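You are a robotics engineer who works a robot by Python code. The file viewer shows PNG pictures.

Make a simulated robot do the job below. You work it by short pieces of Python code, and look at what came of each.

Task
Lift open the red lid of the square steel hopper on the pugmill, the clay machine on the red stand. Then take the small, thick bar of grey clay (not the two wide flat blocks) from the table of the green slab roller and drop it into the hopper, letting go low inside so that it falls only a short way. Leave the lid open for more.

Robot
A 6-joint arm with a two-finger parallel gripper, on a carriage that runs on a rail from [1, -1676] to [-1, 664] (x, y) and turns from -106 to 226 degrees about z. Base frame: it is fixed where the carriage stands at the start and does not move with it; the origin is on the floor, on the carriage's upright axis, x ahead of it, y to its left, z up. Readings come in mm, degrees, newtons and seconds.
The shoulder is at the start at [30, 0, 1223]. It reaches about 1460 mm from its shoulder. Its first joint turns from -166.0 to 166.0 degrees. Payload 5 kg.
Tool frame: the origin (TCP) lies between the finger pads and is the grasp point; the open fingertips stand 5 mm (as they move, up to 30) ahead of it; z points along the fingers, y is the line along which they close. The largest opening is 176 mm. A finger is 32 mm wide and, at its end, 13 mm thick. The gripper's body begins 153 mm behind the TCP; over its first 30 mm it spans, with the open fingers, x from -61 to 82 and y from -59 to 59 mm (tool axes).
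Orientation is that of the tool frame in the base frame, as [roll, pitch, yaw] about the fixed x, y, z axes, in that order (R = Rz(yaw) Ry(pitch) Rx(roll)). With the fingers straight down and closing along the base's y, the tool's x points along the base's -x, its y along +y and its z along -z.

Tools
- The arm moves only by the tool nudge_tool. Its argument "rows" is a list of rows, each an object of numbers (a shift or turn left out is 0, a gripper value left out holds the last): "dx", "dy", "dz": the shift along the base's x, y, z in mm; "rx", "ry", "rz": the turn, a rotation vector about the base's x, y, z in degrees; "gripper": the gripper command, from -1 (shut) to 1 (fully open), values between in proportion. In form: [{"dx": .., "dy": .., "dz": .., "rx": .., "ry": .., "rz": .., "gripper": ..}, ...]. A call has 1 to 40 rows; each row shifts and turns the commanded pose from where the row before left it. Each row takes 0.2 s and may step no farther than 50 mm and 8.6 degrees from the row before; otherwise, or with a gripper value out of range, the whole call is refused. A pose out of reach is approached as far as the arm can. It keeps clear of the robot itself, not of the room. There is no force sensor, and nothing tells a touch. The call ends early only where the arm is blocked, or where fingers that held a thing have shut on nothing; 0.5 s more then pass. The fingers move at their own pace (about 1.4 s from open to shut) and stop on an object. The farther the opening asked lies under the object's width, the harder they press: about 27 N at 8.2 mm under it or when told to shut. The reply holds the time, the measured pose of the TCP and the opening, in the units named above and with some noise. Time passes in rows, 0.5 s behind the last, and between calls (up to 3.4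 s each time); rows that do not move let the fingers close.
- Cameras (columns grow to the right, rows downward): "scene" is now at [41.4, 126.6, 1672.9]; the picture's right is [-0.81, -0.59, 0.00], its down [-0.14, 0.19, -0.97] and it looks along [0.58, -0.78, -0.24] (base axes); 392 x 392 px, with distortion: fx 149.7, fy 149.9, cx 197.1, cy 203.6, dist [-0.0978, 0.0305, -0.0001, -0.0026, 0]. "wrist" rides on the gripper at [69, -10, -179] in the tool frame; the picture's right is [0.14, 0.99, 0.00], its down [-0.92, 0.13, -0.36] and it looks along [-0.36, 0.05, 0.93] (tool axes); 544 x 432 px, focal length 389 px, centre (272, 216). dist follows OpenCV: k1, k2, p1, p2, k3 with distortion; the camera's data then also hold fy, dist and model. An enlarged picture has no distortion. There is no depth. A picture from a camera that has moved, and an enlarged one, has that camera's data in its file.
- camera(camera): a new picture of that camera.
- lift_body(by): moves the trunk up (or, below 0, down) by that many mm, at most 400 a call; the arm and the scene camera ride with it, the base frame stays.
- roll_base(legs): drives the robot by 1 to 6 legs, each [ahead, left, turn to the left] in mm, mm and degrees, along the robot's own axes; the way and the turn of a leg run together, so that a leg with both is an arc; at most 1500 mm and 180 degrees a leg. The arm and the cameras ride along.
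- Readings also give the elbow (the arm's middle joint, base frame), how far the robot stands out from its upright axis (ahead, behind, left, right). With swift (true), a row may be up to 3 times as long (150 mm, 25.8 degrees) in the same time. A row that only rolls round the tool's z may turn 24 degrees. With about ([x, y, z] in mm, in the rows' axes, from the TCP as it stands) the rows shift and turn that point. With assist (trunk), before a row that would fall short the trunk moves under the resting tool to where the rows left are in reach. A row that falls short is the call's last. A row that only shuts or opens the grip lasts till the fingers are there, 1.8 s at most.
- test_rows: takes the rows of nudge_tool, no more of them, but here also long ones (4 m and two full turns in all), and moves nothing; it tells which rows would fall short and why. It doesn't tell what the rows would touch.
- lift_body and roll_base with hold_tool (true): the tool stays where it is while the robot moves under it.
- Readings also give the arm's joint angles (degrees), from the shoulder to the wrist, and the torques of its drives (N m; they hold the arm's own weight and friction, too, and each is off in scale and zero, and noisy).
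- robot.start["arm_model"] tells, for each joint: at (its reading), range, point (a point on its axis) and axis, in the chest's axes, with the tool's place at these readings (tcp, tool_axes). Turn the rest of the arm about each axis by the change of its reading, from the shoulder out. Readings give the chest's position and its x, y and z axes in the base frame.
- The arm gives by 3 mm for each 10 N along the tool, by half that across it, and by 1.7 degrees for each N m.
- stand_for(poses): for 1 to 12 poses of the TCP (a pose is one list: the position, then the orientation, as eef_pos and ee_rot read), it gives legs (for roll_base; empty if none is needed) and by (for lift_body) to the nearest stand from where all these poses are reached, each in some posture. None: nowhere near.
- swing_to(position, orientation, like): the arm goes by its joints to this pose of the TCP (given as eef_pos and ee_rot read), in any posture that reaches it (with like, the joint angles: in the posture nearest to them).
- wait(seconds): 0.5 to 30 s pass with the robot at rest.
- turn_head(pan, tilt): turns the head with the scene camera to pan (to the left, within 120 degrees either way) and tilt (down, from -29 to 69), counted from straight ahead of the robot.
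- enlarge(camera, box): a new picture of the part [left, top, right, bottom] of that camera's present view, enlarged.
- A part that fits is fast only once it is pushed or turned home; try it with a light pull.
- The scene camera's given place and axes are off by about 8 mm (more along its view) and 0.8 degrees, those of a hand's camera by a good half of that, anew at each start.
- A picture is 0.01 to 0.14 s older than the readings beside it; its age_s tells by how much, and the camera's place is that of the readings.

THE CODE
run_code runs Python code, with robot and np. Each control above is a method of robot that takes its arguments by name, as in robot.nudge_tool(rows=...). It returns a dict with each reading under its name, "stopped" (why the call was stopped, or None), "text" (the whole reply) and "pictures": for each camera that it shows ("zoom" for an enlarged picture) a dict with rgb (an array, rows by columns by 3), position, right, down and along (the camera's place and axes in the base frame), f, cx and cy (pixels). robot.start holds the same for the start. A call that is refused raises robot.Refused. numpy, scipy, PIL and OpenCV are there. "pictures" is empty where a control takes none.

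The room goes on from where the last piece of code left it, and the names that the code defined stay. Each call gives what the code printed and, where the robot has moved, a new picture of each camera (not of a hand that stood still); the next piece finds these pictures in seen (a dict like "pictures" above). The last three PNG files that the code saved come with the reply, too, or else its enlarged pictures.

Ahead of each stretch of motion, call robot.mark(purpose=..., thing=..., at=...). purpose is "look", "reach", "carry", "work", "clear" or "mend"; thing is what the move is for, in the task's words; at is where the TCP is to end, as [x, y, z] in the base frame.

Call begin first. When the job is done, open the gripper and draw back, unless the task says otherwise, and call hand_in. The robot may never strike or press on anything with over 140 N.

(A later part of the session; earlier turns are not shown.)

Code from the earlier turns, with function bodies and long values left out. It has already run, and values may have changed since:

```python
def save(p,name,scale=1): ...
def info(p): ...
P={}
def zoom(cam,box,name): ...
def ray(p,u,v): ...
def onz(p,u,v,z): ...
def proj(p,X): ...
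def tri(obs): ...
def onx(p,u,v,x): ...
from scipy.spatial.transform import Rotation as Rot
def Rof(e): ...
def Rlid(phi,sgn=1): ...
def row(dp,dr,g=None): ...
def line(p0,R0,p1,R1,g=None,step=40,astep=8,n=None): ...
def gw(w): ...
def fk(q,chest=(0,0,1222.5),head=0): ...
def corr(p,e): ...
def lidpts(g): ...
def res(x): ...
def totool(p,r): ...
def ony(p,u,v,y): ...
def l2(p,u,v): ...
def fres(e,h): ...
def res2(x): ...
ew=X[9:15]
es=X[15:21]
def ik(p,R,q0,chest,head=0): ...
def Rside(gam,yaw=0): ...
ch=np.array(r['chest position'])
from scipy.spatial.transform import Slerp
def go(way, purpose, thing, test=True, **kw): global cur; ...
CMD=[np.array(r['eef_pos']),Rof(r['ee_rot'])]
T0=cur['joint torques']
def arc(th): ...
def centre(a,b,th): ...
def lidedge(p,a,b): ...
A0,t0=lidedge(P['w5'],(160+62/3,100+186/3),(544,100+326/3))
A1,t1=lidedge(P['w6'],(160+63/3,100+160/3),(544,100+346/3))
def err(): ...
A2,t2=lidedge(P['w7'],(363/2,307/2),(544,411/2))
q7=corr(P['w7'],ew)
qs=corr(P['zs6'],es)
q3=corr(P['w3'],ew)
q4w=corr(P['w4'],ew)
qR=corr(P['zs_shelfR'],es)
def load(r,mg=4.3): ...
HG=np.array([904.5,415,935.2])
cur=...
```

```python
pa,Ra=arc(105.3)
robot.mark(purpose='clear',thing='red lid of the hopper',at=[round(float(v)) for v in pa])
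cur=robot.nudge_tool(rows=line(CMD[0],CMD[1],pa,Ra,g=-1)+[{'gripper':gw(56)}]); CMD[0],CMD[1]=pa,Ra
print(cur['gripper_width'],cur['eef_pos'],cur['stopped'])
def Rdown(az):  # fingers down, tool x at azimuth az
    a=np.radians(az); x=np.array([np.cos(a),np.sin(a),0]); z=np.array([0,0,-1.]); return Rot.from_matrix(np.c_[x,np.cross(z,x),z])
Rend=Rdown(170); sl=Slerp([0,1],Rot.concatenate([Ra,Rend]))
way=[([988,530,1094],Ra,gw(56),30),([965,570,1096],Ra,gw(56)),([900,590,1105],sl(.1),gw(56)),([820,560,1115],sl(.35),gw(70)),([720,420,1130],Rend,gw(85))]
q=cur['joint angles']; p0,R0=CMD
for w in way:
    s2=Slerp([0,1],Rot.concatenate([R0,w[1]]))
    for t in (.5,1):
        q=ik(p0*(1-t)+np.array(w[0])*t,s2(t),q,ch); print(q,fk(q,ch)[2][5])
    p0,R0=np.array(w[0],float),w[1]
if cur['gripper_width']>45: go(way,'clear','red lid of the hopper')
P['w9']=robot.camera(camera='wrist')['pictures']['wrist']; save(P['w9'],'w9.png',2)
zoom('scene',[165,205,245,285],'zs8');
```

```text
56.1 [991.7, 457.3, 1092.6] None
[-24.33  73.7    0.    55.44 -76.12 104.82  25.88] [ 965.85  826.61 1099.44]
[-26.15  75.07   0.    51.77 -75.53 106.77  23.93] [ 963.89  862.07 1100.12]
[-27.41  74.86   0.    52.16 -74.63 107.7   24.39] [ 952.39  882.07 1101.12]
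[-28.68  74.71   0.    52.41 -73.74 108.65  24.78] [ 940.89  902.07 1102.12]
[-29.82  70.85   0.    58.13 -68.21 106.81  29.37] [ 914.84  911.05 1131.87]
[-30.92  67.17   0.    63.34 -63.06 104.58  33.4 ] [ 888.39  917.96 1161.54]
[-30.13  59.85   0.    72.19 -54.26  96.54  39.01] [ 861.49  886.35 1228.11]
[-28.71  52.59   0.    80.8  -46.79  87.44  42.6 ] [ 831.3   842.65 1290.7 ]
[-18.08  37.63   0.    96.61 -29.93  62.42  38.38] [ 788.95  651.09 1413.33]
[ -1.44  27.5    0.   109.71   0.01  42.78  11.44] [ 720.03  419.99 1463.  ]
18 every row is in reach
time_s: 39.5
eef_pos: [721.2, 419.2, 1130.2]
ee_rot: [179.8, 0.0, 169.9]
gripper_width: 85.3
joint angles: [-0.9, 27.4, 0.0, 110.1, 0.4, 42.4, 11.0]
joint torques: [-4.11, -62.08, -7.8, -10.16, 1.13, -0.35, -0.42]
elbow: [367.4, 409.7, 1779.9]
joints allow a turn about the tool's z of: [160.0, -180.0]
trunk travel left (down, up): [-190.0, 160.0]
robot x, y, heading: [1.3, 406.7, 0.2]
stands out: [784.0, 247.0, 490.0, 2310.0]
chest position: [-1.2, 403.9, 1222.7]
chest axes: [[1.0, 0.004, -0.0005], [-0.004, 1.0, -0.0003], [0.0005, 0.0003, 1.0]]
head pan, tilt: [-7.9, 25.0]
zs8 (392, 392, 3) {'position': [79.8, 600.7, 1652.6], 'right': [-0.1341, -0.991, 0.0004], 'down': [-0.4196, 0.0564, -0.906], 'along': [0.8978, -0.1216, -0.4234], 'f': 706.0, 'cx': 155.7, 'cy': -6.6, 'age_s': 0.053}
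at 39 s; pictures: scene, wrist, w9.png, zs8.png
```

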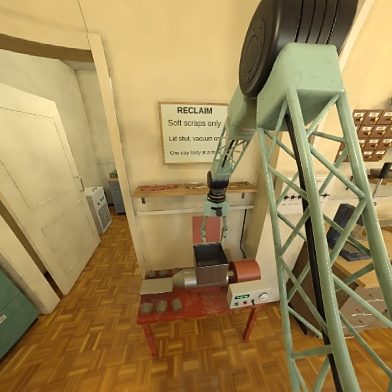

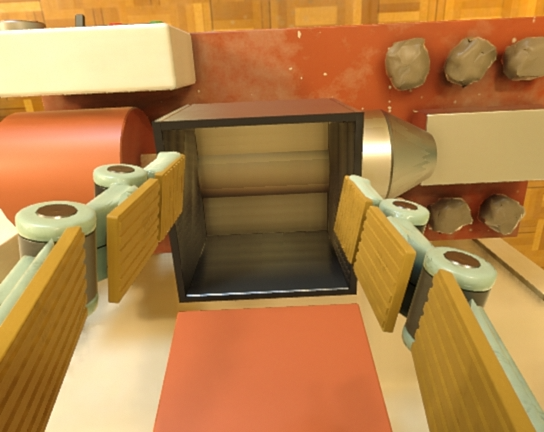

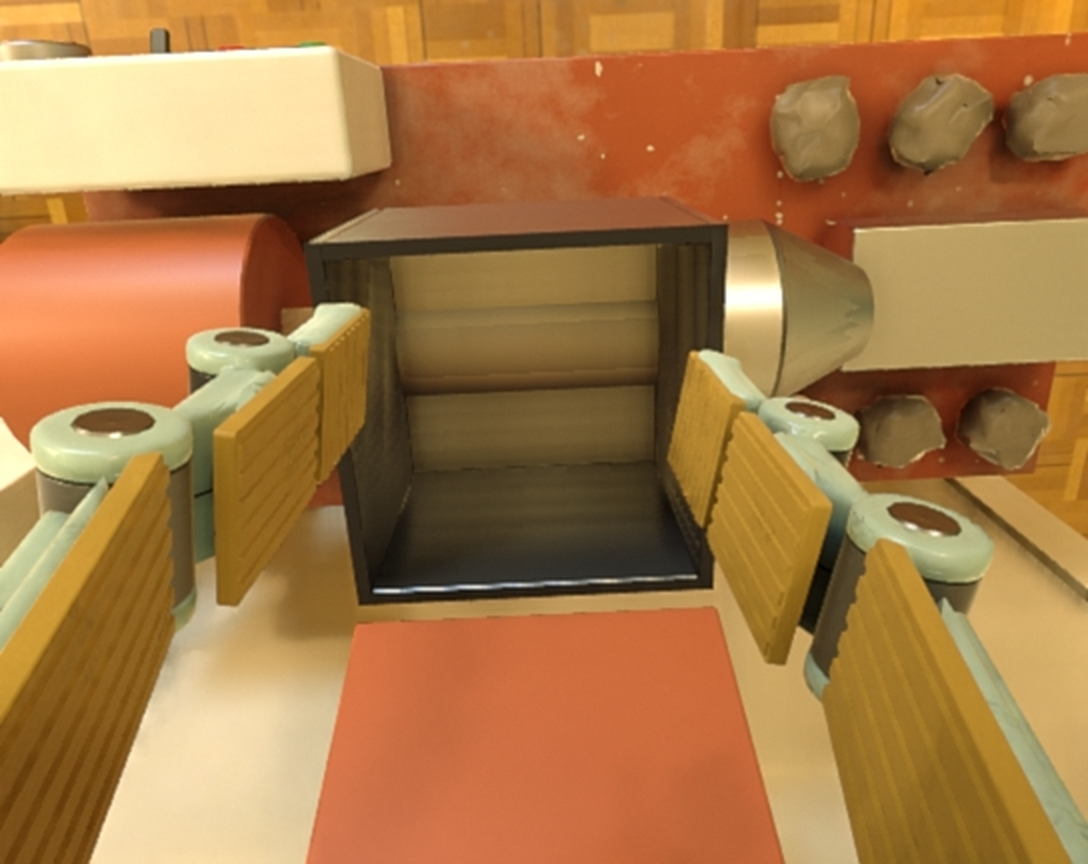

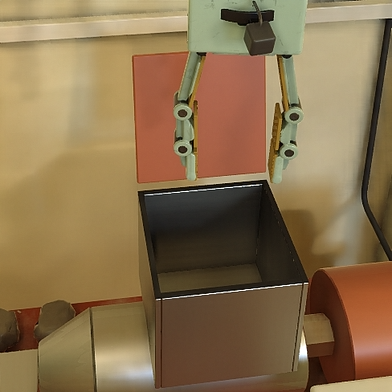

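```python
q9=corr(P['w9'],ew); qs=corr(P['zs8'],es)
print('rim inner',[onz(q9,u/2,v/2,934) for u,v in [(325,262),(711,243),(699,572),(372,587)]])
print('floor back',onx(q9,413/2,472/2,889),onx(q9,655/2,463/2,889),onx(qs,256,262,889))
print('bulge edges',ony(q9,405/2,396/2,324),ony(q9,656/2,385/2,506),ony(q9,656/2,301/2,506),ony(q9,397/2,310/2,324), ony(q9,396/2,360/2,324))
zoom('wrist',[150,95,370,305],'zw9')
# bar and wheel with the scene camera's mounting corrected
c=lambda n: corr(P[n],es)
print('table corner',tri([(c('ztab'),28,79),(c('ztab2'),20,84)]))
print('bar centre',tri([(c('zbar'),209,202),(c('zbar2'),188,185)]))
print('bar top',[onz(c('zbar'),u,v,888) for u,v in [(161,155),(259,191),(272,229),(162,187)]])
print('bar top2',[onz(c('zbar2'),u,v,888) for u,v in [(160,156),(226,178),(222,196),(155,173)]])
print('bar bottom',[onz(c('zbar'),u,v,850) for u,v in [(150,208),(254,251)]])
print('wheel rim',[onx(c('ztab2'),u,v,-640) for u,v in [(108,195),(150,205),(200,260),(232,330)]],[onx(c('ztab'),u,v,-640) for u,v in [(180,268),(260,290),(390,385)]])
```

```text
rim inner [array([709.68, 323.69, 934.  ]), array([708.53, 505.63, 934.  ]), array([886.27, 505.39, 934.  ]), array([886.99, 324.84, 934.  ])]
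floor back [889.   323.97 771.38] [889.   504.83 773.81] [889.   323.76 771.58]
bulge edges [829.48 324.   770.5 ] [830.46 506.   766.68] [769.89 506.   762.28] [767.79 324.   765.43] [797.44 324.   789.17]
zw9 (432, 544, 3) {'position': [651.7, 420.7, 1307.0], 'right': [0.0397, 0.9992, 0.004], 'down': [0.931, -0.0385, 0.363], 'along': [0.3629, -0.0107, -0.9318], 'f': 799.9, 'cx': 296.7, 'cy': 248.9, 'age_s': 0.028}
table corner (array([-697.91, -406.39,  838.7 ]), [1.1, 1.1])
bar centre (array([-851.87,   92.86,  876.52]), [0.2, 0.2])
bar top [array([-851.4 ,   48.18,  888.  ]), array([-894.2 ,  112.35,  888.  ]), array([-863.14,  133.52,  888.  ]), array([-817.21,   64.37,  888.  ])]
bar top2 [array([-848.72,   47.94,  888.  ]), array([-893.35,  112.38,  888.  ]), array([-862.9 ,  130.59,  888.  ]), array([-818.71,   66.65,  888.  ])]
bar bottom [array([-821.54,   65.4 ,  850.  ]), array([-864.13,  133.8 ,  850.  ])]
wheel rim [array([-640.  ,  123.02,  847.48]), array([-640.  ,  231.19,  939.67]), array([-640.  ,  356.72,  926.15]), array([-640.  ,  448.56,  843.88])] [array([-640.  ,  124.38,  802.44]), array([-640.  ,  208.57,  932.16]), array([-640.  ,  331.13,  973.51])]
at 39 s; pictures: zw9.png
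```

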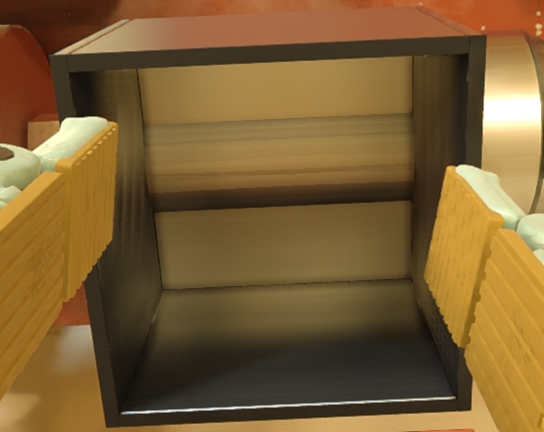

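```python
from scipy.interpolate import CubicSpline
SH=np.array([29,404.])
def swingpath(pa,pb,rmid,aza,azb,g,maxstep=49,zfun=None):
    def pol(p): d=np.array(p[:2])-SH; return np.degrees(np.arctan2(d[1],d[0])),np.linalg.norm(d)
    a0,r0=pol(pa);a1,r1=pol(pb); t=np.linspace(0,1,2000)
    rr=CubicSpline([0,.5,1],[r0,rmid,r1])(t); aa=np.radians(a0+(a1-a0)*t)
    zz=pa[2]+(pb[2]-pa[2])*(zfun(t) if zfun else t)
    pts=np.c_[SH[0]+rr*np.cos(aa),SH[1]+rr*np.sin(aa),zz]; s=np.r_[0,np.cumsum(np.linalg.norm(np.diff(pts,axis=0),axis=1))]
    n=int(np.ceil(s[-1]/maxstep)); ts=np.interp(np.linspace(0,s[-1],n+1)[1:],s,t)
    return [(np.array([np.interp(k,t,pts[:,j]) for j in range(3)]),Rdown(aza+(azb-aza)*k),g,50) for k in ts]
PRE=np.array([-856,88,1010.])
way=swingpath(CMD[0],PRE,530,170,-57,gw(85),zfun=lambda t:t**4)
print(len(way)); q=cur['joint angles']
for i,w in enumerate(way):
    q=ik(w[0],w[1],q,ch)
    if i%4==0 or i==len(way)-1: print(w[0],q)
go(way,'reach','small thick bar of grey clay')
P['w10']=robot.camera(camera='wrist')['pictures']['wrist']; save(P['w10'],'w10.png',2)
```

```text
39
[ 699.7   376.07 1130.  ] [  2.26  26.18   0.   112.31   0.01  41.52  12.95]
[ 596.08  213.   1129.97] [ 18.45  21.41   0.   121.42   0.01  37.17  19.55]
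[ 460.86   74.95 1129.61] [ 37.11  17.85   0.   128.03   0.01  34.12  27.13]
[ 301.98  -35.17 1127.8 ] [ 57.94  16.31   0.   131.15   0.01  32.55  35.54]
[ 126.74 -116.68 1122.55] [ 79.21  17.5    0.   130.05   0.01  32.46  44.08]
[ -60.04 -165.27 1112.29] [ 98.79  21.16   0.   125.18   0.01  33.67  51.91]
[-252.38 -175.1  1096.82] [115.87  26.42   0.   117.61   0.01  35.98  58.73]
[-442.07 -144.38 1076.7 ] [130.66  32.63   0.   108.05   0.01  39.33  64.65]
[-621.04  -75.58 1052.56] [143.61  39.56   0.    96.73   0.01  43.72  69.84]
[-782.91   26.39 1024.96] [155.1   47.24   0.    83.41   0.01  49.35  74.46]
[-856.   88. 1010.] [160.4   51.48   0.    75.73   0.01  52.79  76.59]
39 every row is in reach
time_s: 48.3
eef_pos: [-856.2, 87.9, 1012.4]
ee_rot: [180.0, 0.0, -57.0]
gripper_width: 85.3
joint angles: [160.6, 51.6, 0.0, 75.2, 0.0, 53.2, 76.6]
joint torques: [-3.71, -88.02, -7.89, -12.28, 1.12, -0.3, -0.29]
elbow: [-478.2, 223.6, 1591.6]
joints allow a turn about the tool's z of: [90.0, -250.0]
trunk travel left (down, up): [-190.0, 160.0]
robot x, y, heading: [1.3, 406.7, 0.2]
stands out: [247.0, 928.0, 490.0, 2310.0]
chest position: [-1.6, 403.5, 1222.7]
chest axes: [[1.0, 0.0037, -0.0002], [-0.0037, 1.0, 0.0], [0.0002, 0.0, 1.0]]
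head pan, tilt: [-7.9, 25.0]
at 48 s; pictures: scene, wrist, w10.png
```

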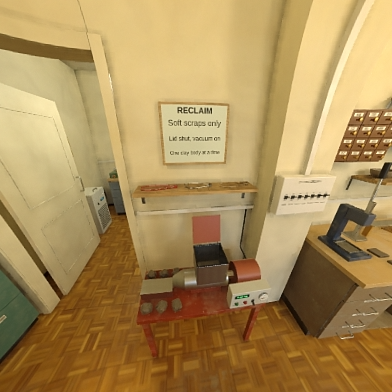

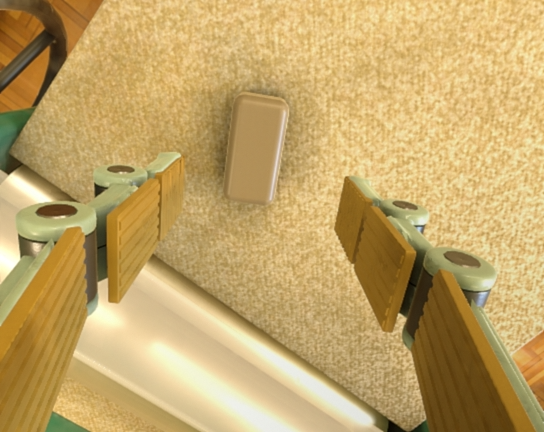

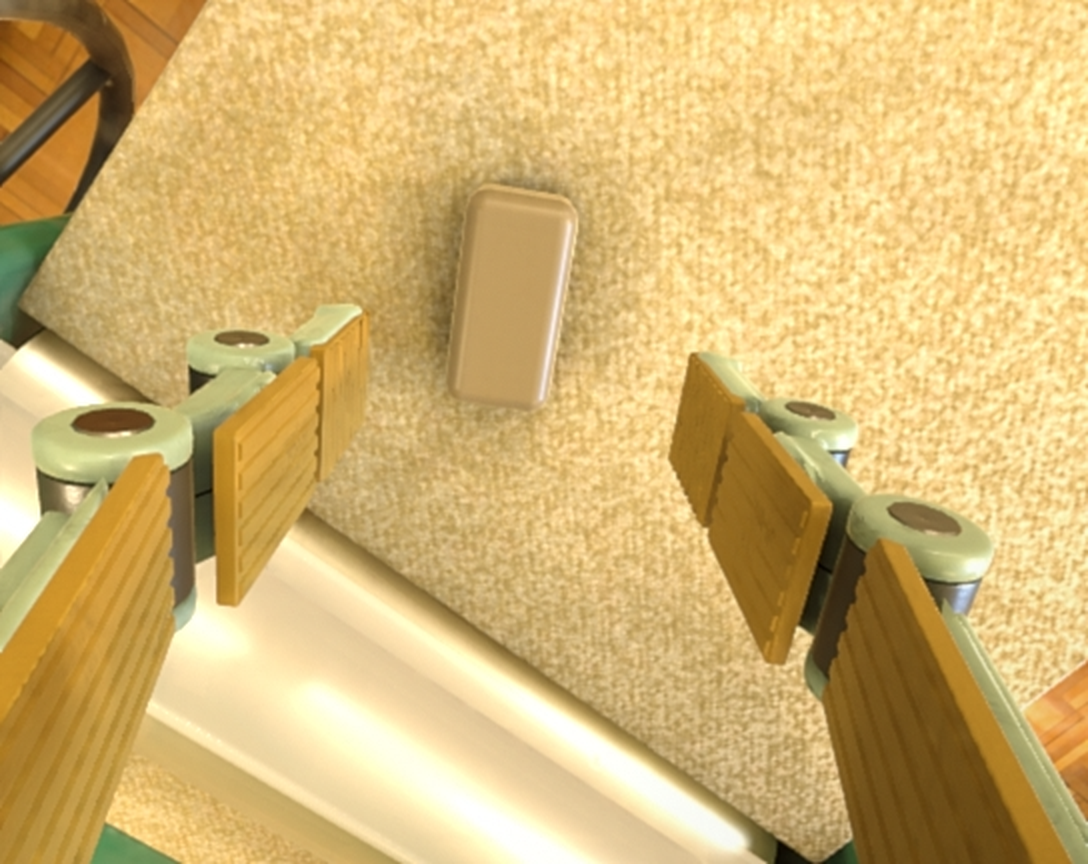

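```python
zoom('wrist',[185,80,335,220],'zw10')
q=corr(P['w10'],ew)
print(tri([(c('zbar'),209,202),(c('zbar2'),188,185),(q,512/2,298/2)]))
for z in (875,885): print([onz(q,u/2,v/2,z) for u,v in [(470,190),(580,203),(546,413),(445,401)]])
print('table edge',onz(q,22/2,300/2,850),onz(q,207/2,0,850),onz(q,815/2,860/2,850))
save(P['zbar'],'a.png',2.5);save(P['zbar2'],'b.png',2.5)
```

```text
zw10 (432, 544, 3) {'position': [-810.4, 34.6, 1190.0], 'right': [-0.7558, -0.6547, 0.0007], 'down': [-0.6101, 0.7047, 0.3623], 'along': [-0.2376, 0.2735, -0.9321], 'f': 1199.9, 'cx': 309.0, 'cy': 419.7, 'age_s': 0.051}
(array([-850.92,   91.85,  876.65]), [1.3, 1.3, 2.5])
[array([-810.65,   68.39,  875.  ]), array([-846.05,   44.19,  875.  ]), array([-892.71,  118.2 ,  875.  ]), array([-856.59,  142.1 ,  875.  ])]
[array([-810.87,   67.42,  885.  ]), array([-845.14,   43.99,  885.  ]), array([-890.32,  115.65,  885.  ]), array([-855.35,  138.78,  885.  ])]
table edge [-691.54  233.84  850.  ] [-689.84   82.49  850.  ] [-1202.99   232.55   850.  ]
at 48 s; pictures: zw10.png, a.png, b.png
```

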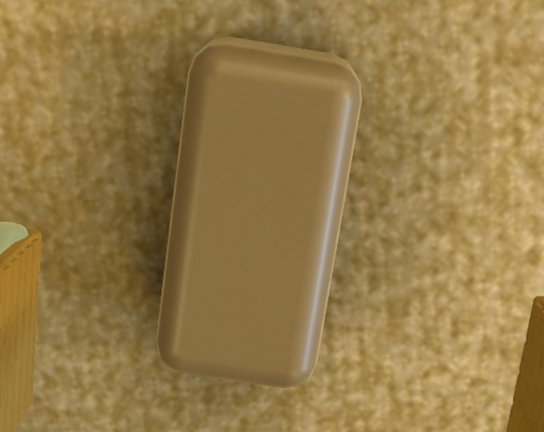

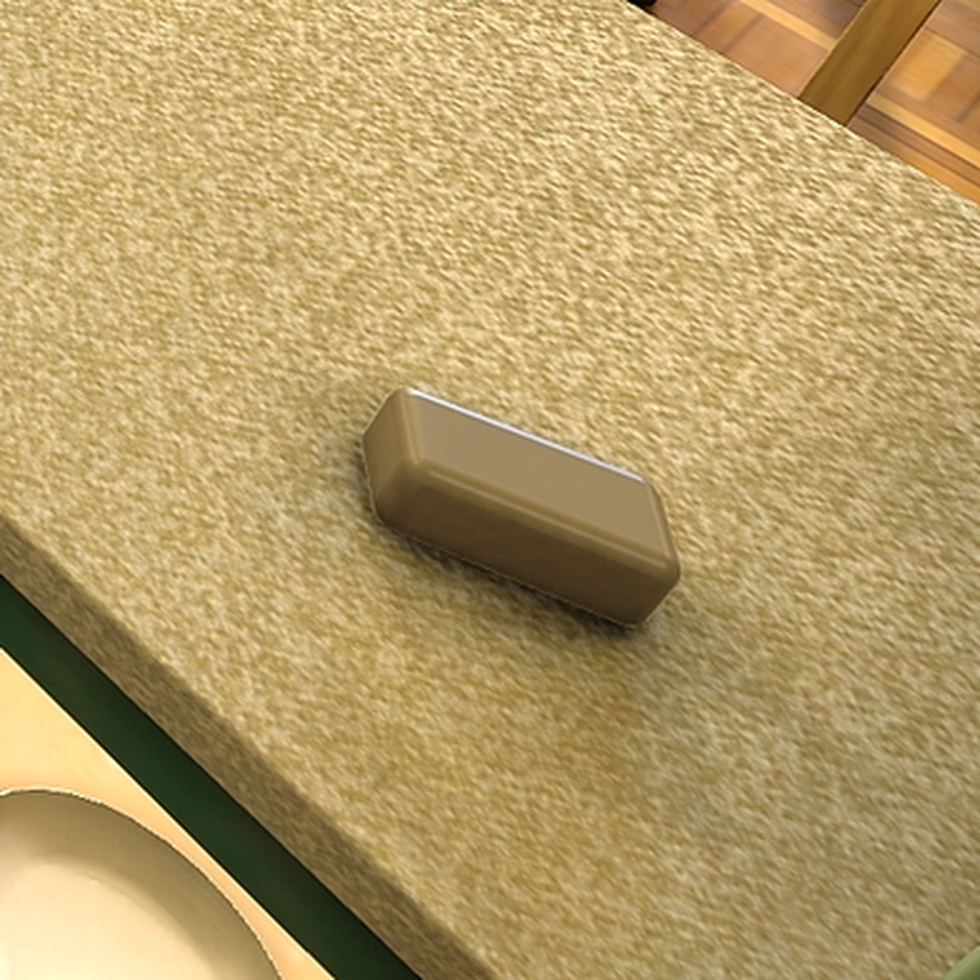

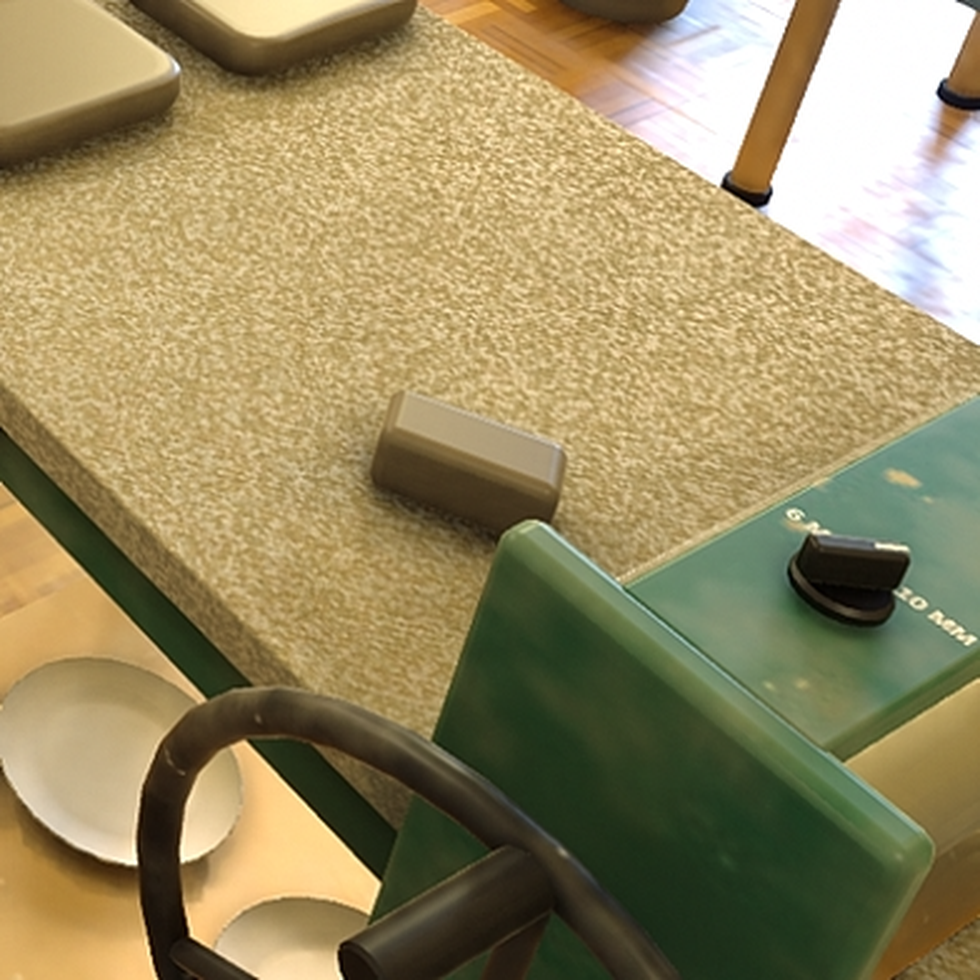

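```python
GB=np.array([-850.5,91.7,887.])
go([([-851,91.3,925],Rdown(-58),gw(72),32),(GB,Rdown(-58),gw(72),20)],'reach','small thick bar of grey clay')
P['w11']=robot.camera(camera='wrist')['pictures']['wrist']; save(P['w11'],'w11.png',2)
if cur['stopped'] is None and np.linalg.norm(np.array(cur['eef_pos'])-GB)<4:
    cur=robot.nudge_tool(rows=[{'gripper':gw(33)}]); print(cur['text'])
```

```text
5 every row is in reach
time_s: 50.3
eef_pos: [-849.9, 91.8, 888.2]
ee_rot: [-179.8, -0.1, -58.1]
gripper_width: 72.1
joint angles: [160.6, 58.2, 0.0, 77.8, 0.0, 44.4, 77.5]
joint torques: [-3.43, -91.56, -7.4, -11.27, 1.33, 0.0, -0.32]
elbow: [-514.5, 210.1, 1527.3]
joints allow a turn about the tool's z of: [90.0, -250.0]
trunk travel left (down, up): [-190.0, 160.0]
robot x, y, heading: [1.3, 406.7, 0.2]
stands out: [247.0, 923.0, 490.0, 2310.0]
chest position: [-1.4, 404.2, 1221.9]
chest axes: [[1.0, 0.0037, 0.0001], [-0.0037, 1.0, 0.0], [-0.0001, 0.0, 1.0]]
head pan, tilt: [-7.9, 25.0]
time_s: 51.0
eef_pos: [-850.9, 92.3, 888.9]
ee_rot: [-179.8, -0.1, -58.1]
gripper_width: 42.9
joint angles: [160.7, 58.2, 0.0, 77.6, 0.1, 44.6, 77.5]
joint torques: [-4.43, -91.62, -8.15, -11.59, 1.0, -0.32, -0.36]
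elbow: [-514.6, 210.8, 1525.4]
joints allow a turn about the tool's z of: [90.0, -250.0]
trunk travel left (down, up): [-190.0, 160.0]
robot x, y, heading: [1.3, 406.7, 0.2]
stands out: [247.0, 924.0, 490.0, 2310.0]
chest position: [-1.3, 404.2, 1221.9]
chest axes: [[1.0, 0.0037, 0.0], [-0.0037, 1.0, 0.0], [0.0, 0.0, 1.0]]
head pan, tilt: [-7.9, 25.0]
at 51 s; pictures: scene, wrist, w11.png
```

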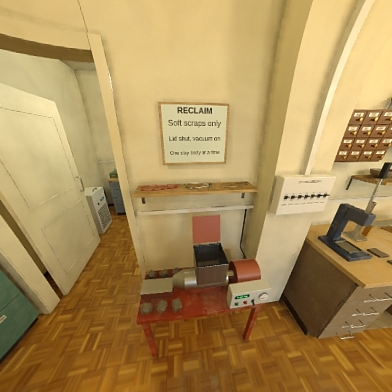

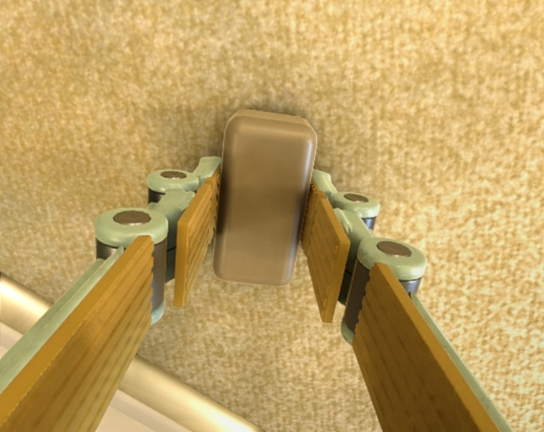

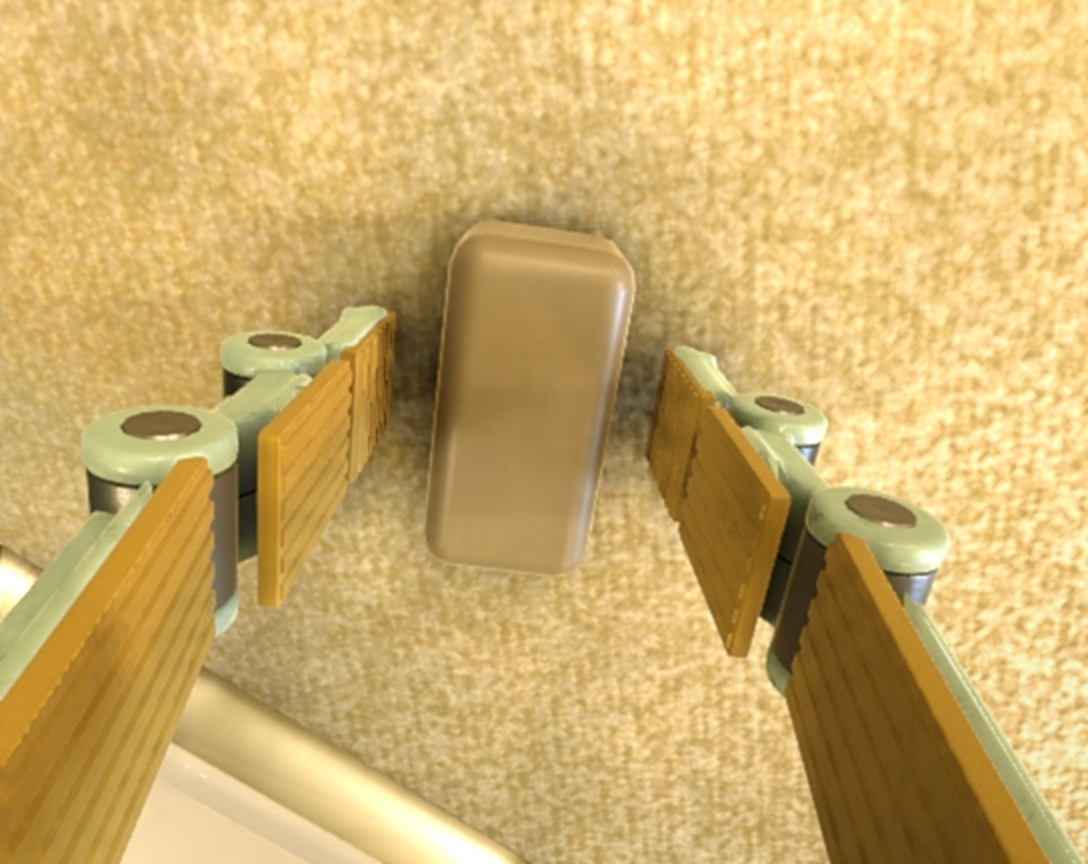

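```python
g=gw(33)
OV=np.array([798,415,1040.])
up=[([-850,91,905],Rdown(-58),g),([-848,89,940],Rdown(-58),g),([-836,78,980],Rdown(-57),g,50),([-806,50,1005],Rdown(-54),g,50)]
way=swingpath(np.array(up[-1][0],float),OV,540,-54,90,g,maxstep=49.5,zfun=lambda t:t+9*t*(1-t)**2)
print(len(way),max(w[0][2] for w in way))
go(up,'carry','small thick bar of grey clay')
if cur['stopped'] is None and cur['gripper_width']>38:
    go(way,'carry','small thick bar of grey clay')
P['w12']=robot.camera(camera='wrist')['pictures']['wrist']; save(P['w12'],'w12.png',2)
zoom('scene',[160,185,260,285],'zs9');
```

```text
39 1064.3149569253067
4 every row is in reach
time_s: 52.9
eef_pos: [-803.6, 49.6, 1004.1]
ee_rot: [-180.0, 0.0, -54.1]
gripper_width: 42.9
joint angles: [157.1, 49.3, 0.0, 81.8, 0.0, 48.9, 77.2]
joint torques: [-3.89, -88.87, -7.3, -12.82, 1.15, -0.2, -0.32]
elbow: [-453.6, 200.8, 1609.7]
joints allow a turn about the tool's z of: [90.0, -250.0]
trunk travel left (down, up): [-190.0, 160.0]
robot x, y, heading: [1.3, 406.7, 0.2]
stands out: [247.0, 876.0, 490.0, 2310.0]
chest position: [-1.5, 404.1, 1221.9]
chest axes: [[1.0, 0.0038, 0.0002], [-0.0038, 1.0, 0.0001], [-0.0002, -0.0001, 1.0]]
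head pan, tilt: [-7.9, 25.0]
39 every row is in reach
time_s: 61.9
eef_pos: [799.0, 414.7, 1040.8]
ee_rot: [-180.0, 0.2, 90.2]
gripper_width: 42.9
joint angles: [-0.6, 37.9, 0.0, 102.6, -0.1, 39.5, 90.8]
joint torques: [-4.64, -72.79, -7.01, -10.97, 1.08, -0.05, -0.43]
elbow: [465.7, 409.8, 1707.2]
joints allow a turn about the tool's z of: [80.0, -260.0]
trunk travel left (down, up): [-190.0, 160.0]
robot x, y, heading: [1.3, 406.7, 0.2]
stands out: [858.0, 247.0, 490.0, 2310.0]
chest position: [-1.3, 404.2, 1221.9]
chest axes: [[1.0, 0.0038, 0.0], [-0.0038, 1.0, 0.0], [0.0, 0.0, 1.0]]
head pan, tilt: [-7.9, 25.0]
zs9 (392, 392, 3) {'position': [79.1, 600.2, 1652.8], 'right': [-0.1343, -0.9909, 0.0], 'down': [-0.419, 0.0568, -0.9062], 'along': [0.898, -0.1217, -0.4228], 'f': 562.9, 'cx': 143.4, 'cy': 71.5, 'age_s': 0.025}
at 62 s; pictures: scene, wrist, w12.png, zs9.png
```

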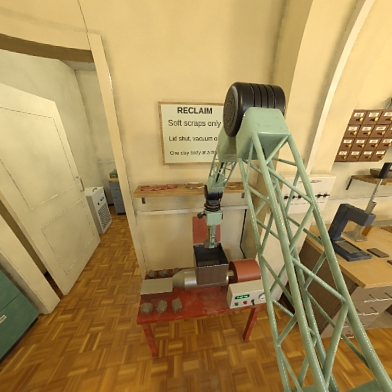

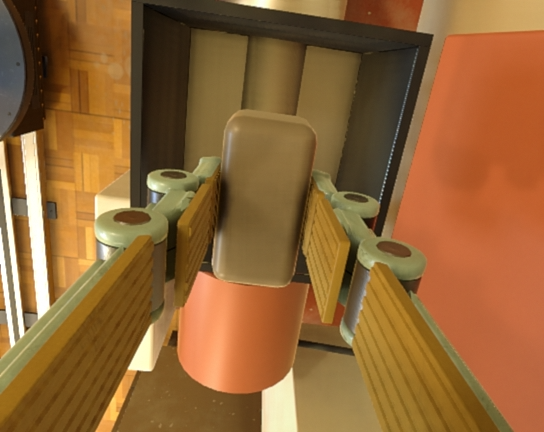

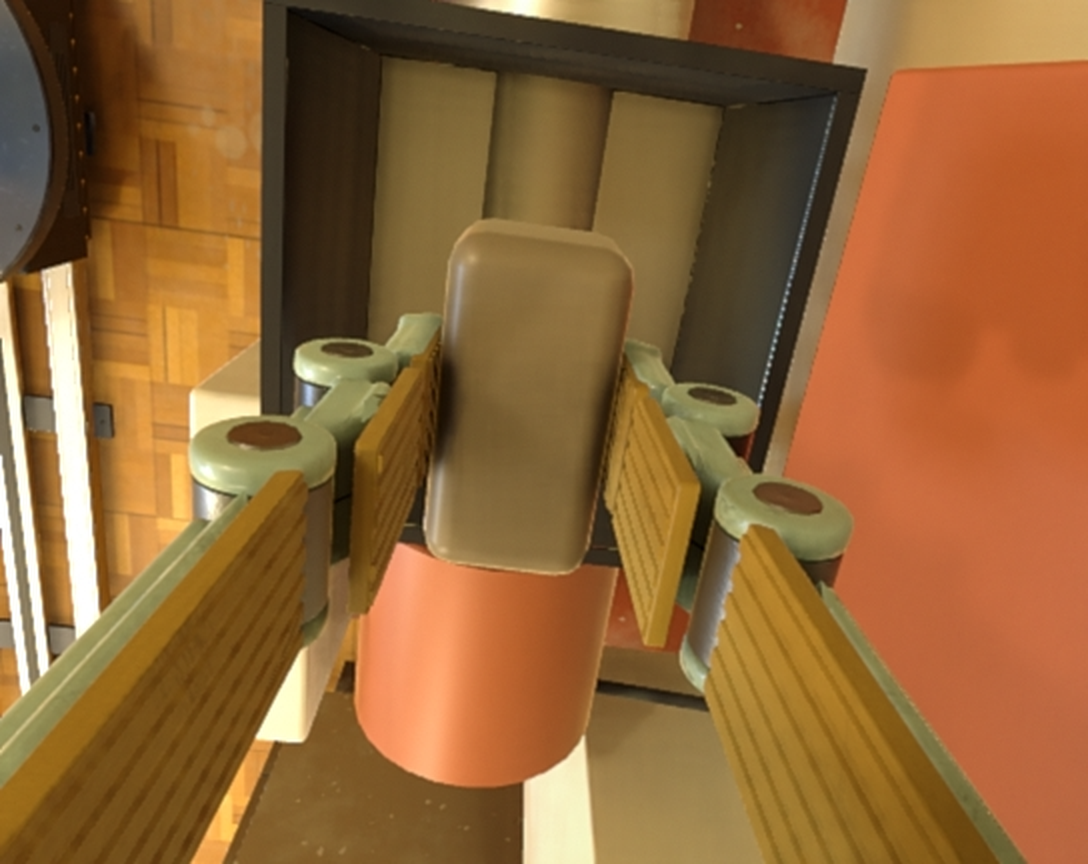

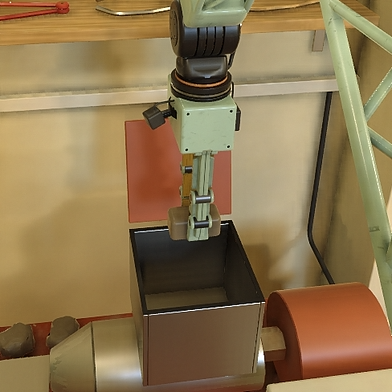

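```python
q12=corr(P['w12'],ew); qs=corr(P['zs9'],es)
print('floor corner',tri([(q12,724/2,108/2),(q9,655/2,463/2)]),'bulge',tri([(q12,612/2,91/2),(q9,656/2,385/2)]),onx(q12,382/2,57/2,708.5))
print('bar bottom front',onx(qs,178,239,780),'top front',onx(qs,178,221,780))
go([([798,415,880],Rdown(90),g,34),([798,415,828],Rdown(90),g,18)],'carry','small thick bar of grey clay')
zoom('scene',[160,200,260,300],'zs10');
```

```text
floor corner (array([889.2 , 504.92, 773.34]), [0.0, 0.0]) bulge (array([829.05, 505.08, 771.36]), [0.2, 0.2]) [708.5  503.88 773.75]
bar bottom front [ 780.    444.86 1004.64] top front [ 780.    446.09 1042.43]
8 every row is in reach
time_s: 63.9
eef_pos: [798.6, 414.5, 828.0]
ee_rot: [179.9, 0.2, 90.2]
gripper_width: 42.9
joint angles: [-0.6, 53.0, 0.0, 104.3, -0.2, 22.6, 90.9]
joint torques: [-3.9, -79.91, -7.55, -7.13, 1.06, 0.18, -0.37]
elbow: [573.6, 411.7, 1576.0]
joints allow a turn about the tool's z of: [80.0, -260.0]
trunk travel left (down, up): [-190.0, 160.0]
robot x, y, heading: [1.3, 406.7, 0.2]
stands out: [858.0, 247.0, 490.0, 2310.0]
chest position: [-1.4, 404.2, 1222.0]
chest axes: [[1.0, 0.0037, 0.0001], [-0.0037, 1.0, 0.0], [-0.0001, 0.0, 1.0]]
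head pan, tilt: [-7.9, 25.0]
zs10 (392, 392, 3) {'position': [79.0, 600.2, 1652.8], 'right': [-0.1343, -0.9909, 0.0], 'down': [-0.4189, 0.0568, -0.9063], 'along': [0.8981, -0.1217, -0.4227], 'f': 557.0, 'cx': 143.3, 'cy': 13.6, 'age_s': 0.023}
at 64 s; pictures: scene, wrist, zs10.png
```

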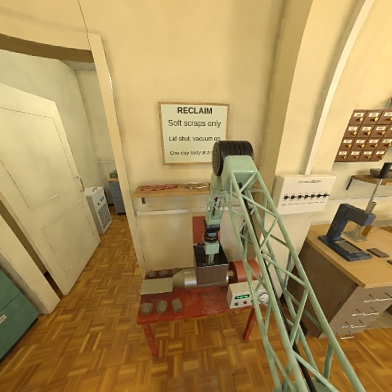

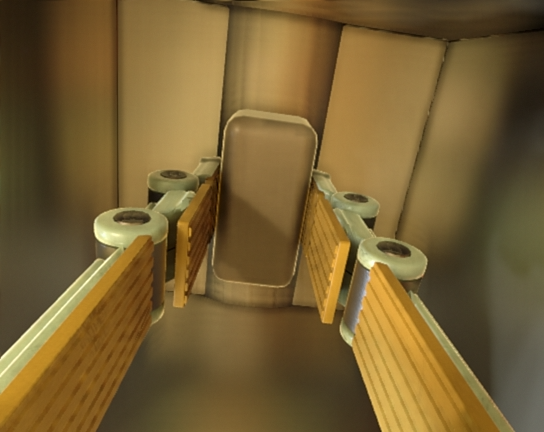

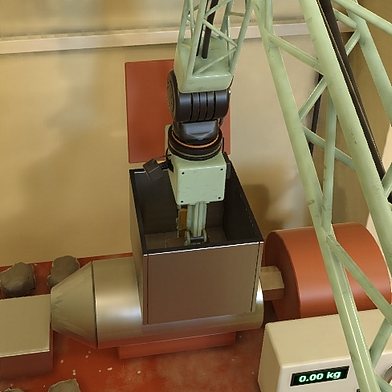

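```python
robot.mark(purpose='clear',thing='small thick bar of grey clay',at=[798,415,828])
cur=robot.nudge_tool(rows=[{'gripper':gw(70)}]); print(cur['gripper_width'],cur['stopped'])
P['w13']=robot.camera(camera='wrist')['pictures']['wrist']; save(P['w13'],'w13.png',1.5)
if cur['gripper_width']>60:
    go([([798,415,985],Rdown(90),gw(70),32),([780,415,1035],Rdown(90),gw(70),30),([660,415,1150],Rdown(90),1)],'clear','hopper of the pugmill')
P['w14']=robot.camera(camera='wrist')['pictures']['wrist']; save(P['w14'],'w14.png',1.5)
zoom('scene',[130,175,285,330],'zs11');
```

```text
70.7 None
12 every row is in reach
time_s: 67.5
eef_pos: [660.2, 413.9, 1150.9]
ee_rot: [179.4, 0.3, 90.2]
gripper_width: 175.2
joint angles: [-0.8, 21.8, 0.0, 116.9, -0.3, 40.7, 91.1]
joint torques: [-4.79, -53.57, -7.75, -10.79, 1.22, -0.7, -0.43]
elbow: [312.2, 407.6, 1809.3]
joints allow a turn about the tool's z of: [80.0, -260.0]
trunk travel left (down, up): [-190.0, 160.0]
robot x, y, heading: [1.3, 406.7, 0.2]
stands out: [780.0, 247.0, 490.0, 2310.0]
chest position: [0.2, 403.7, 1222.5]
chest axes: [[1.0, 0.0037, -0.0005], [-0.0037, 1.0, 0.0], [0.0005, 0.0, 1.0]]
head pan, tilt: [-7.9, 25.0]
zs11 (392, 392, 3) {'position': [79.9, 600.2, 1652.7], 'right': [-0.1343, -0.9909, 0.0001], 'down': [-0.4195, 0.0568, -0.906], 'along': [0.8978, -0.1217, -0.4233], 'f': 350.9, 'cx': 167.2, 'cy': 70.2, 'age_s': 0.052}
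at 67 s; pictures: scene, wrist, w13.png, w14.png, zs11.png
```

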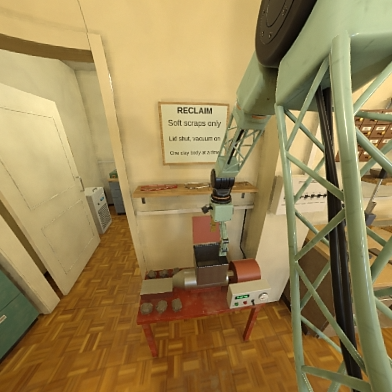

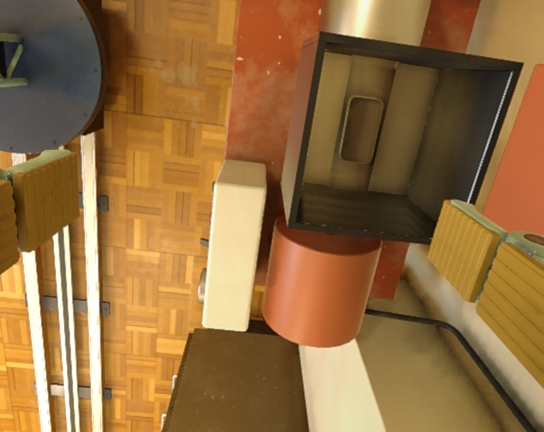

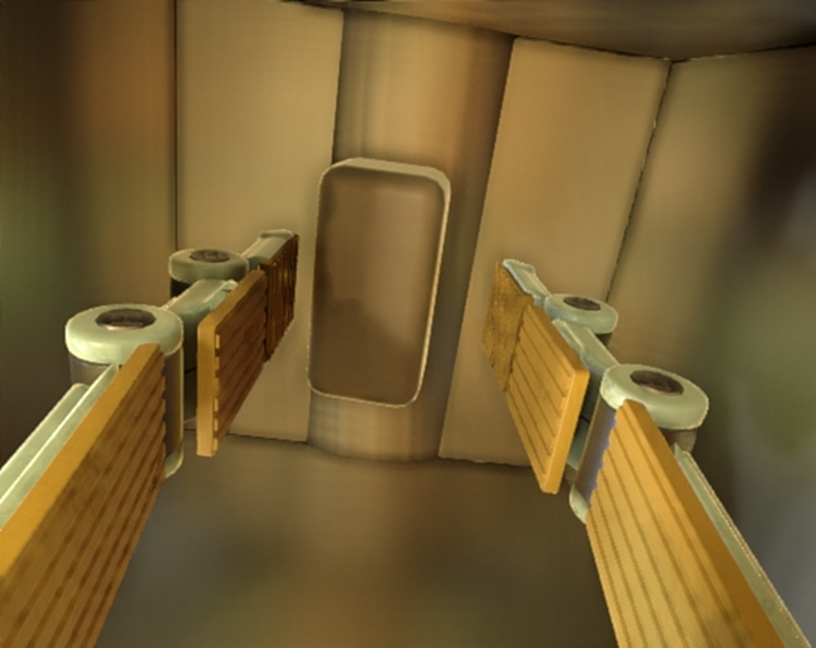

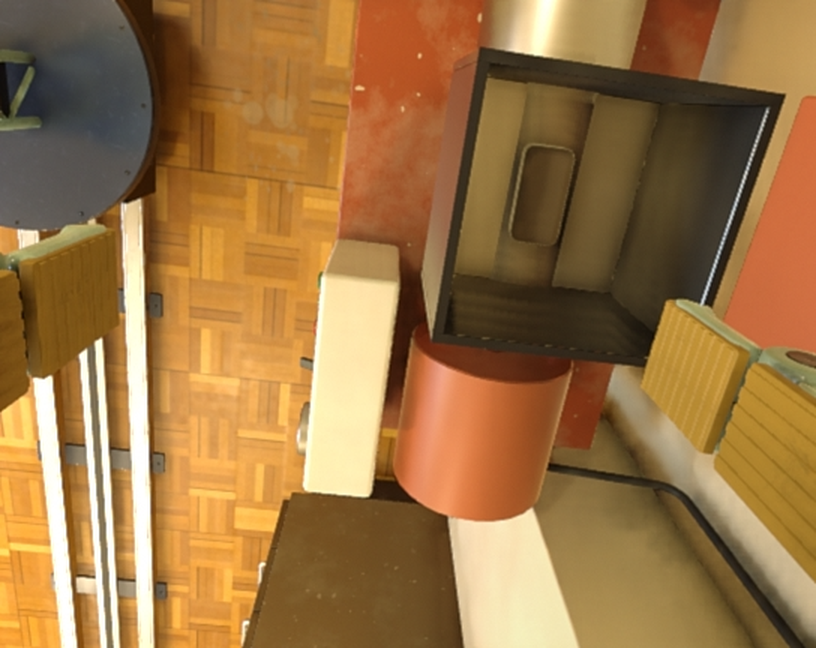

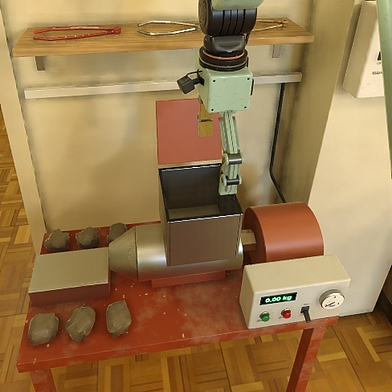

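Request:
hand_in()

```text
Handed in.
```

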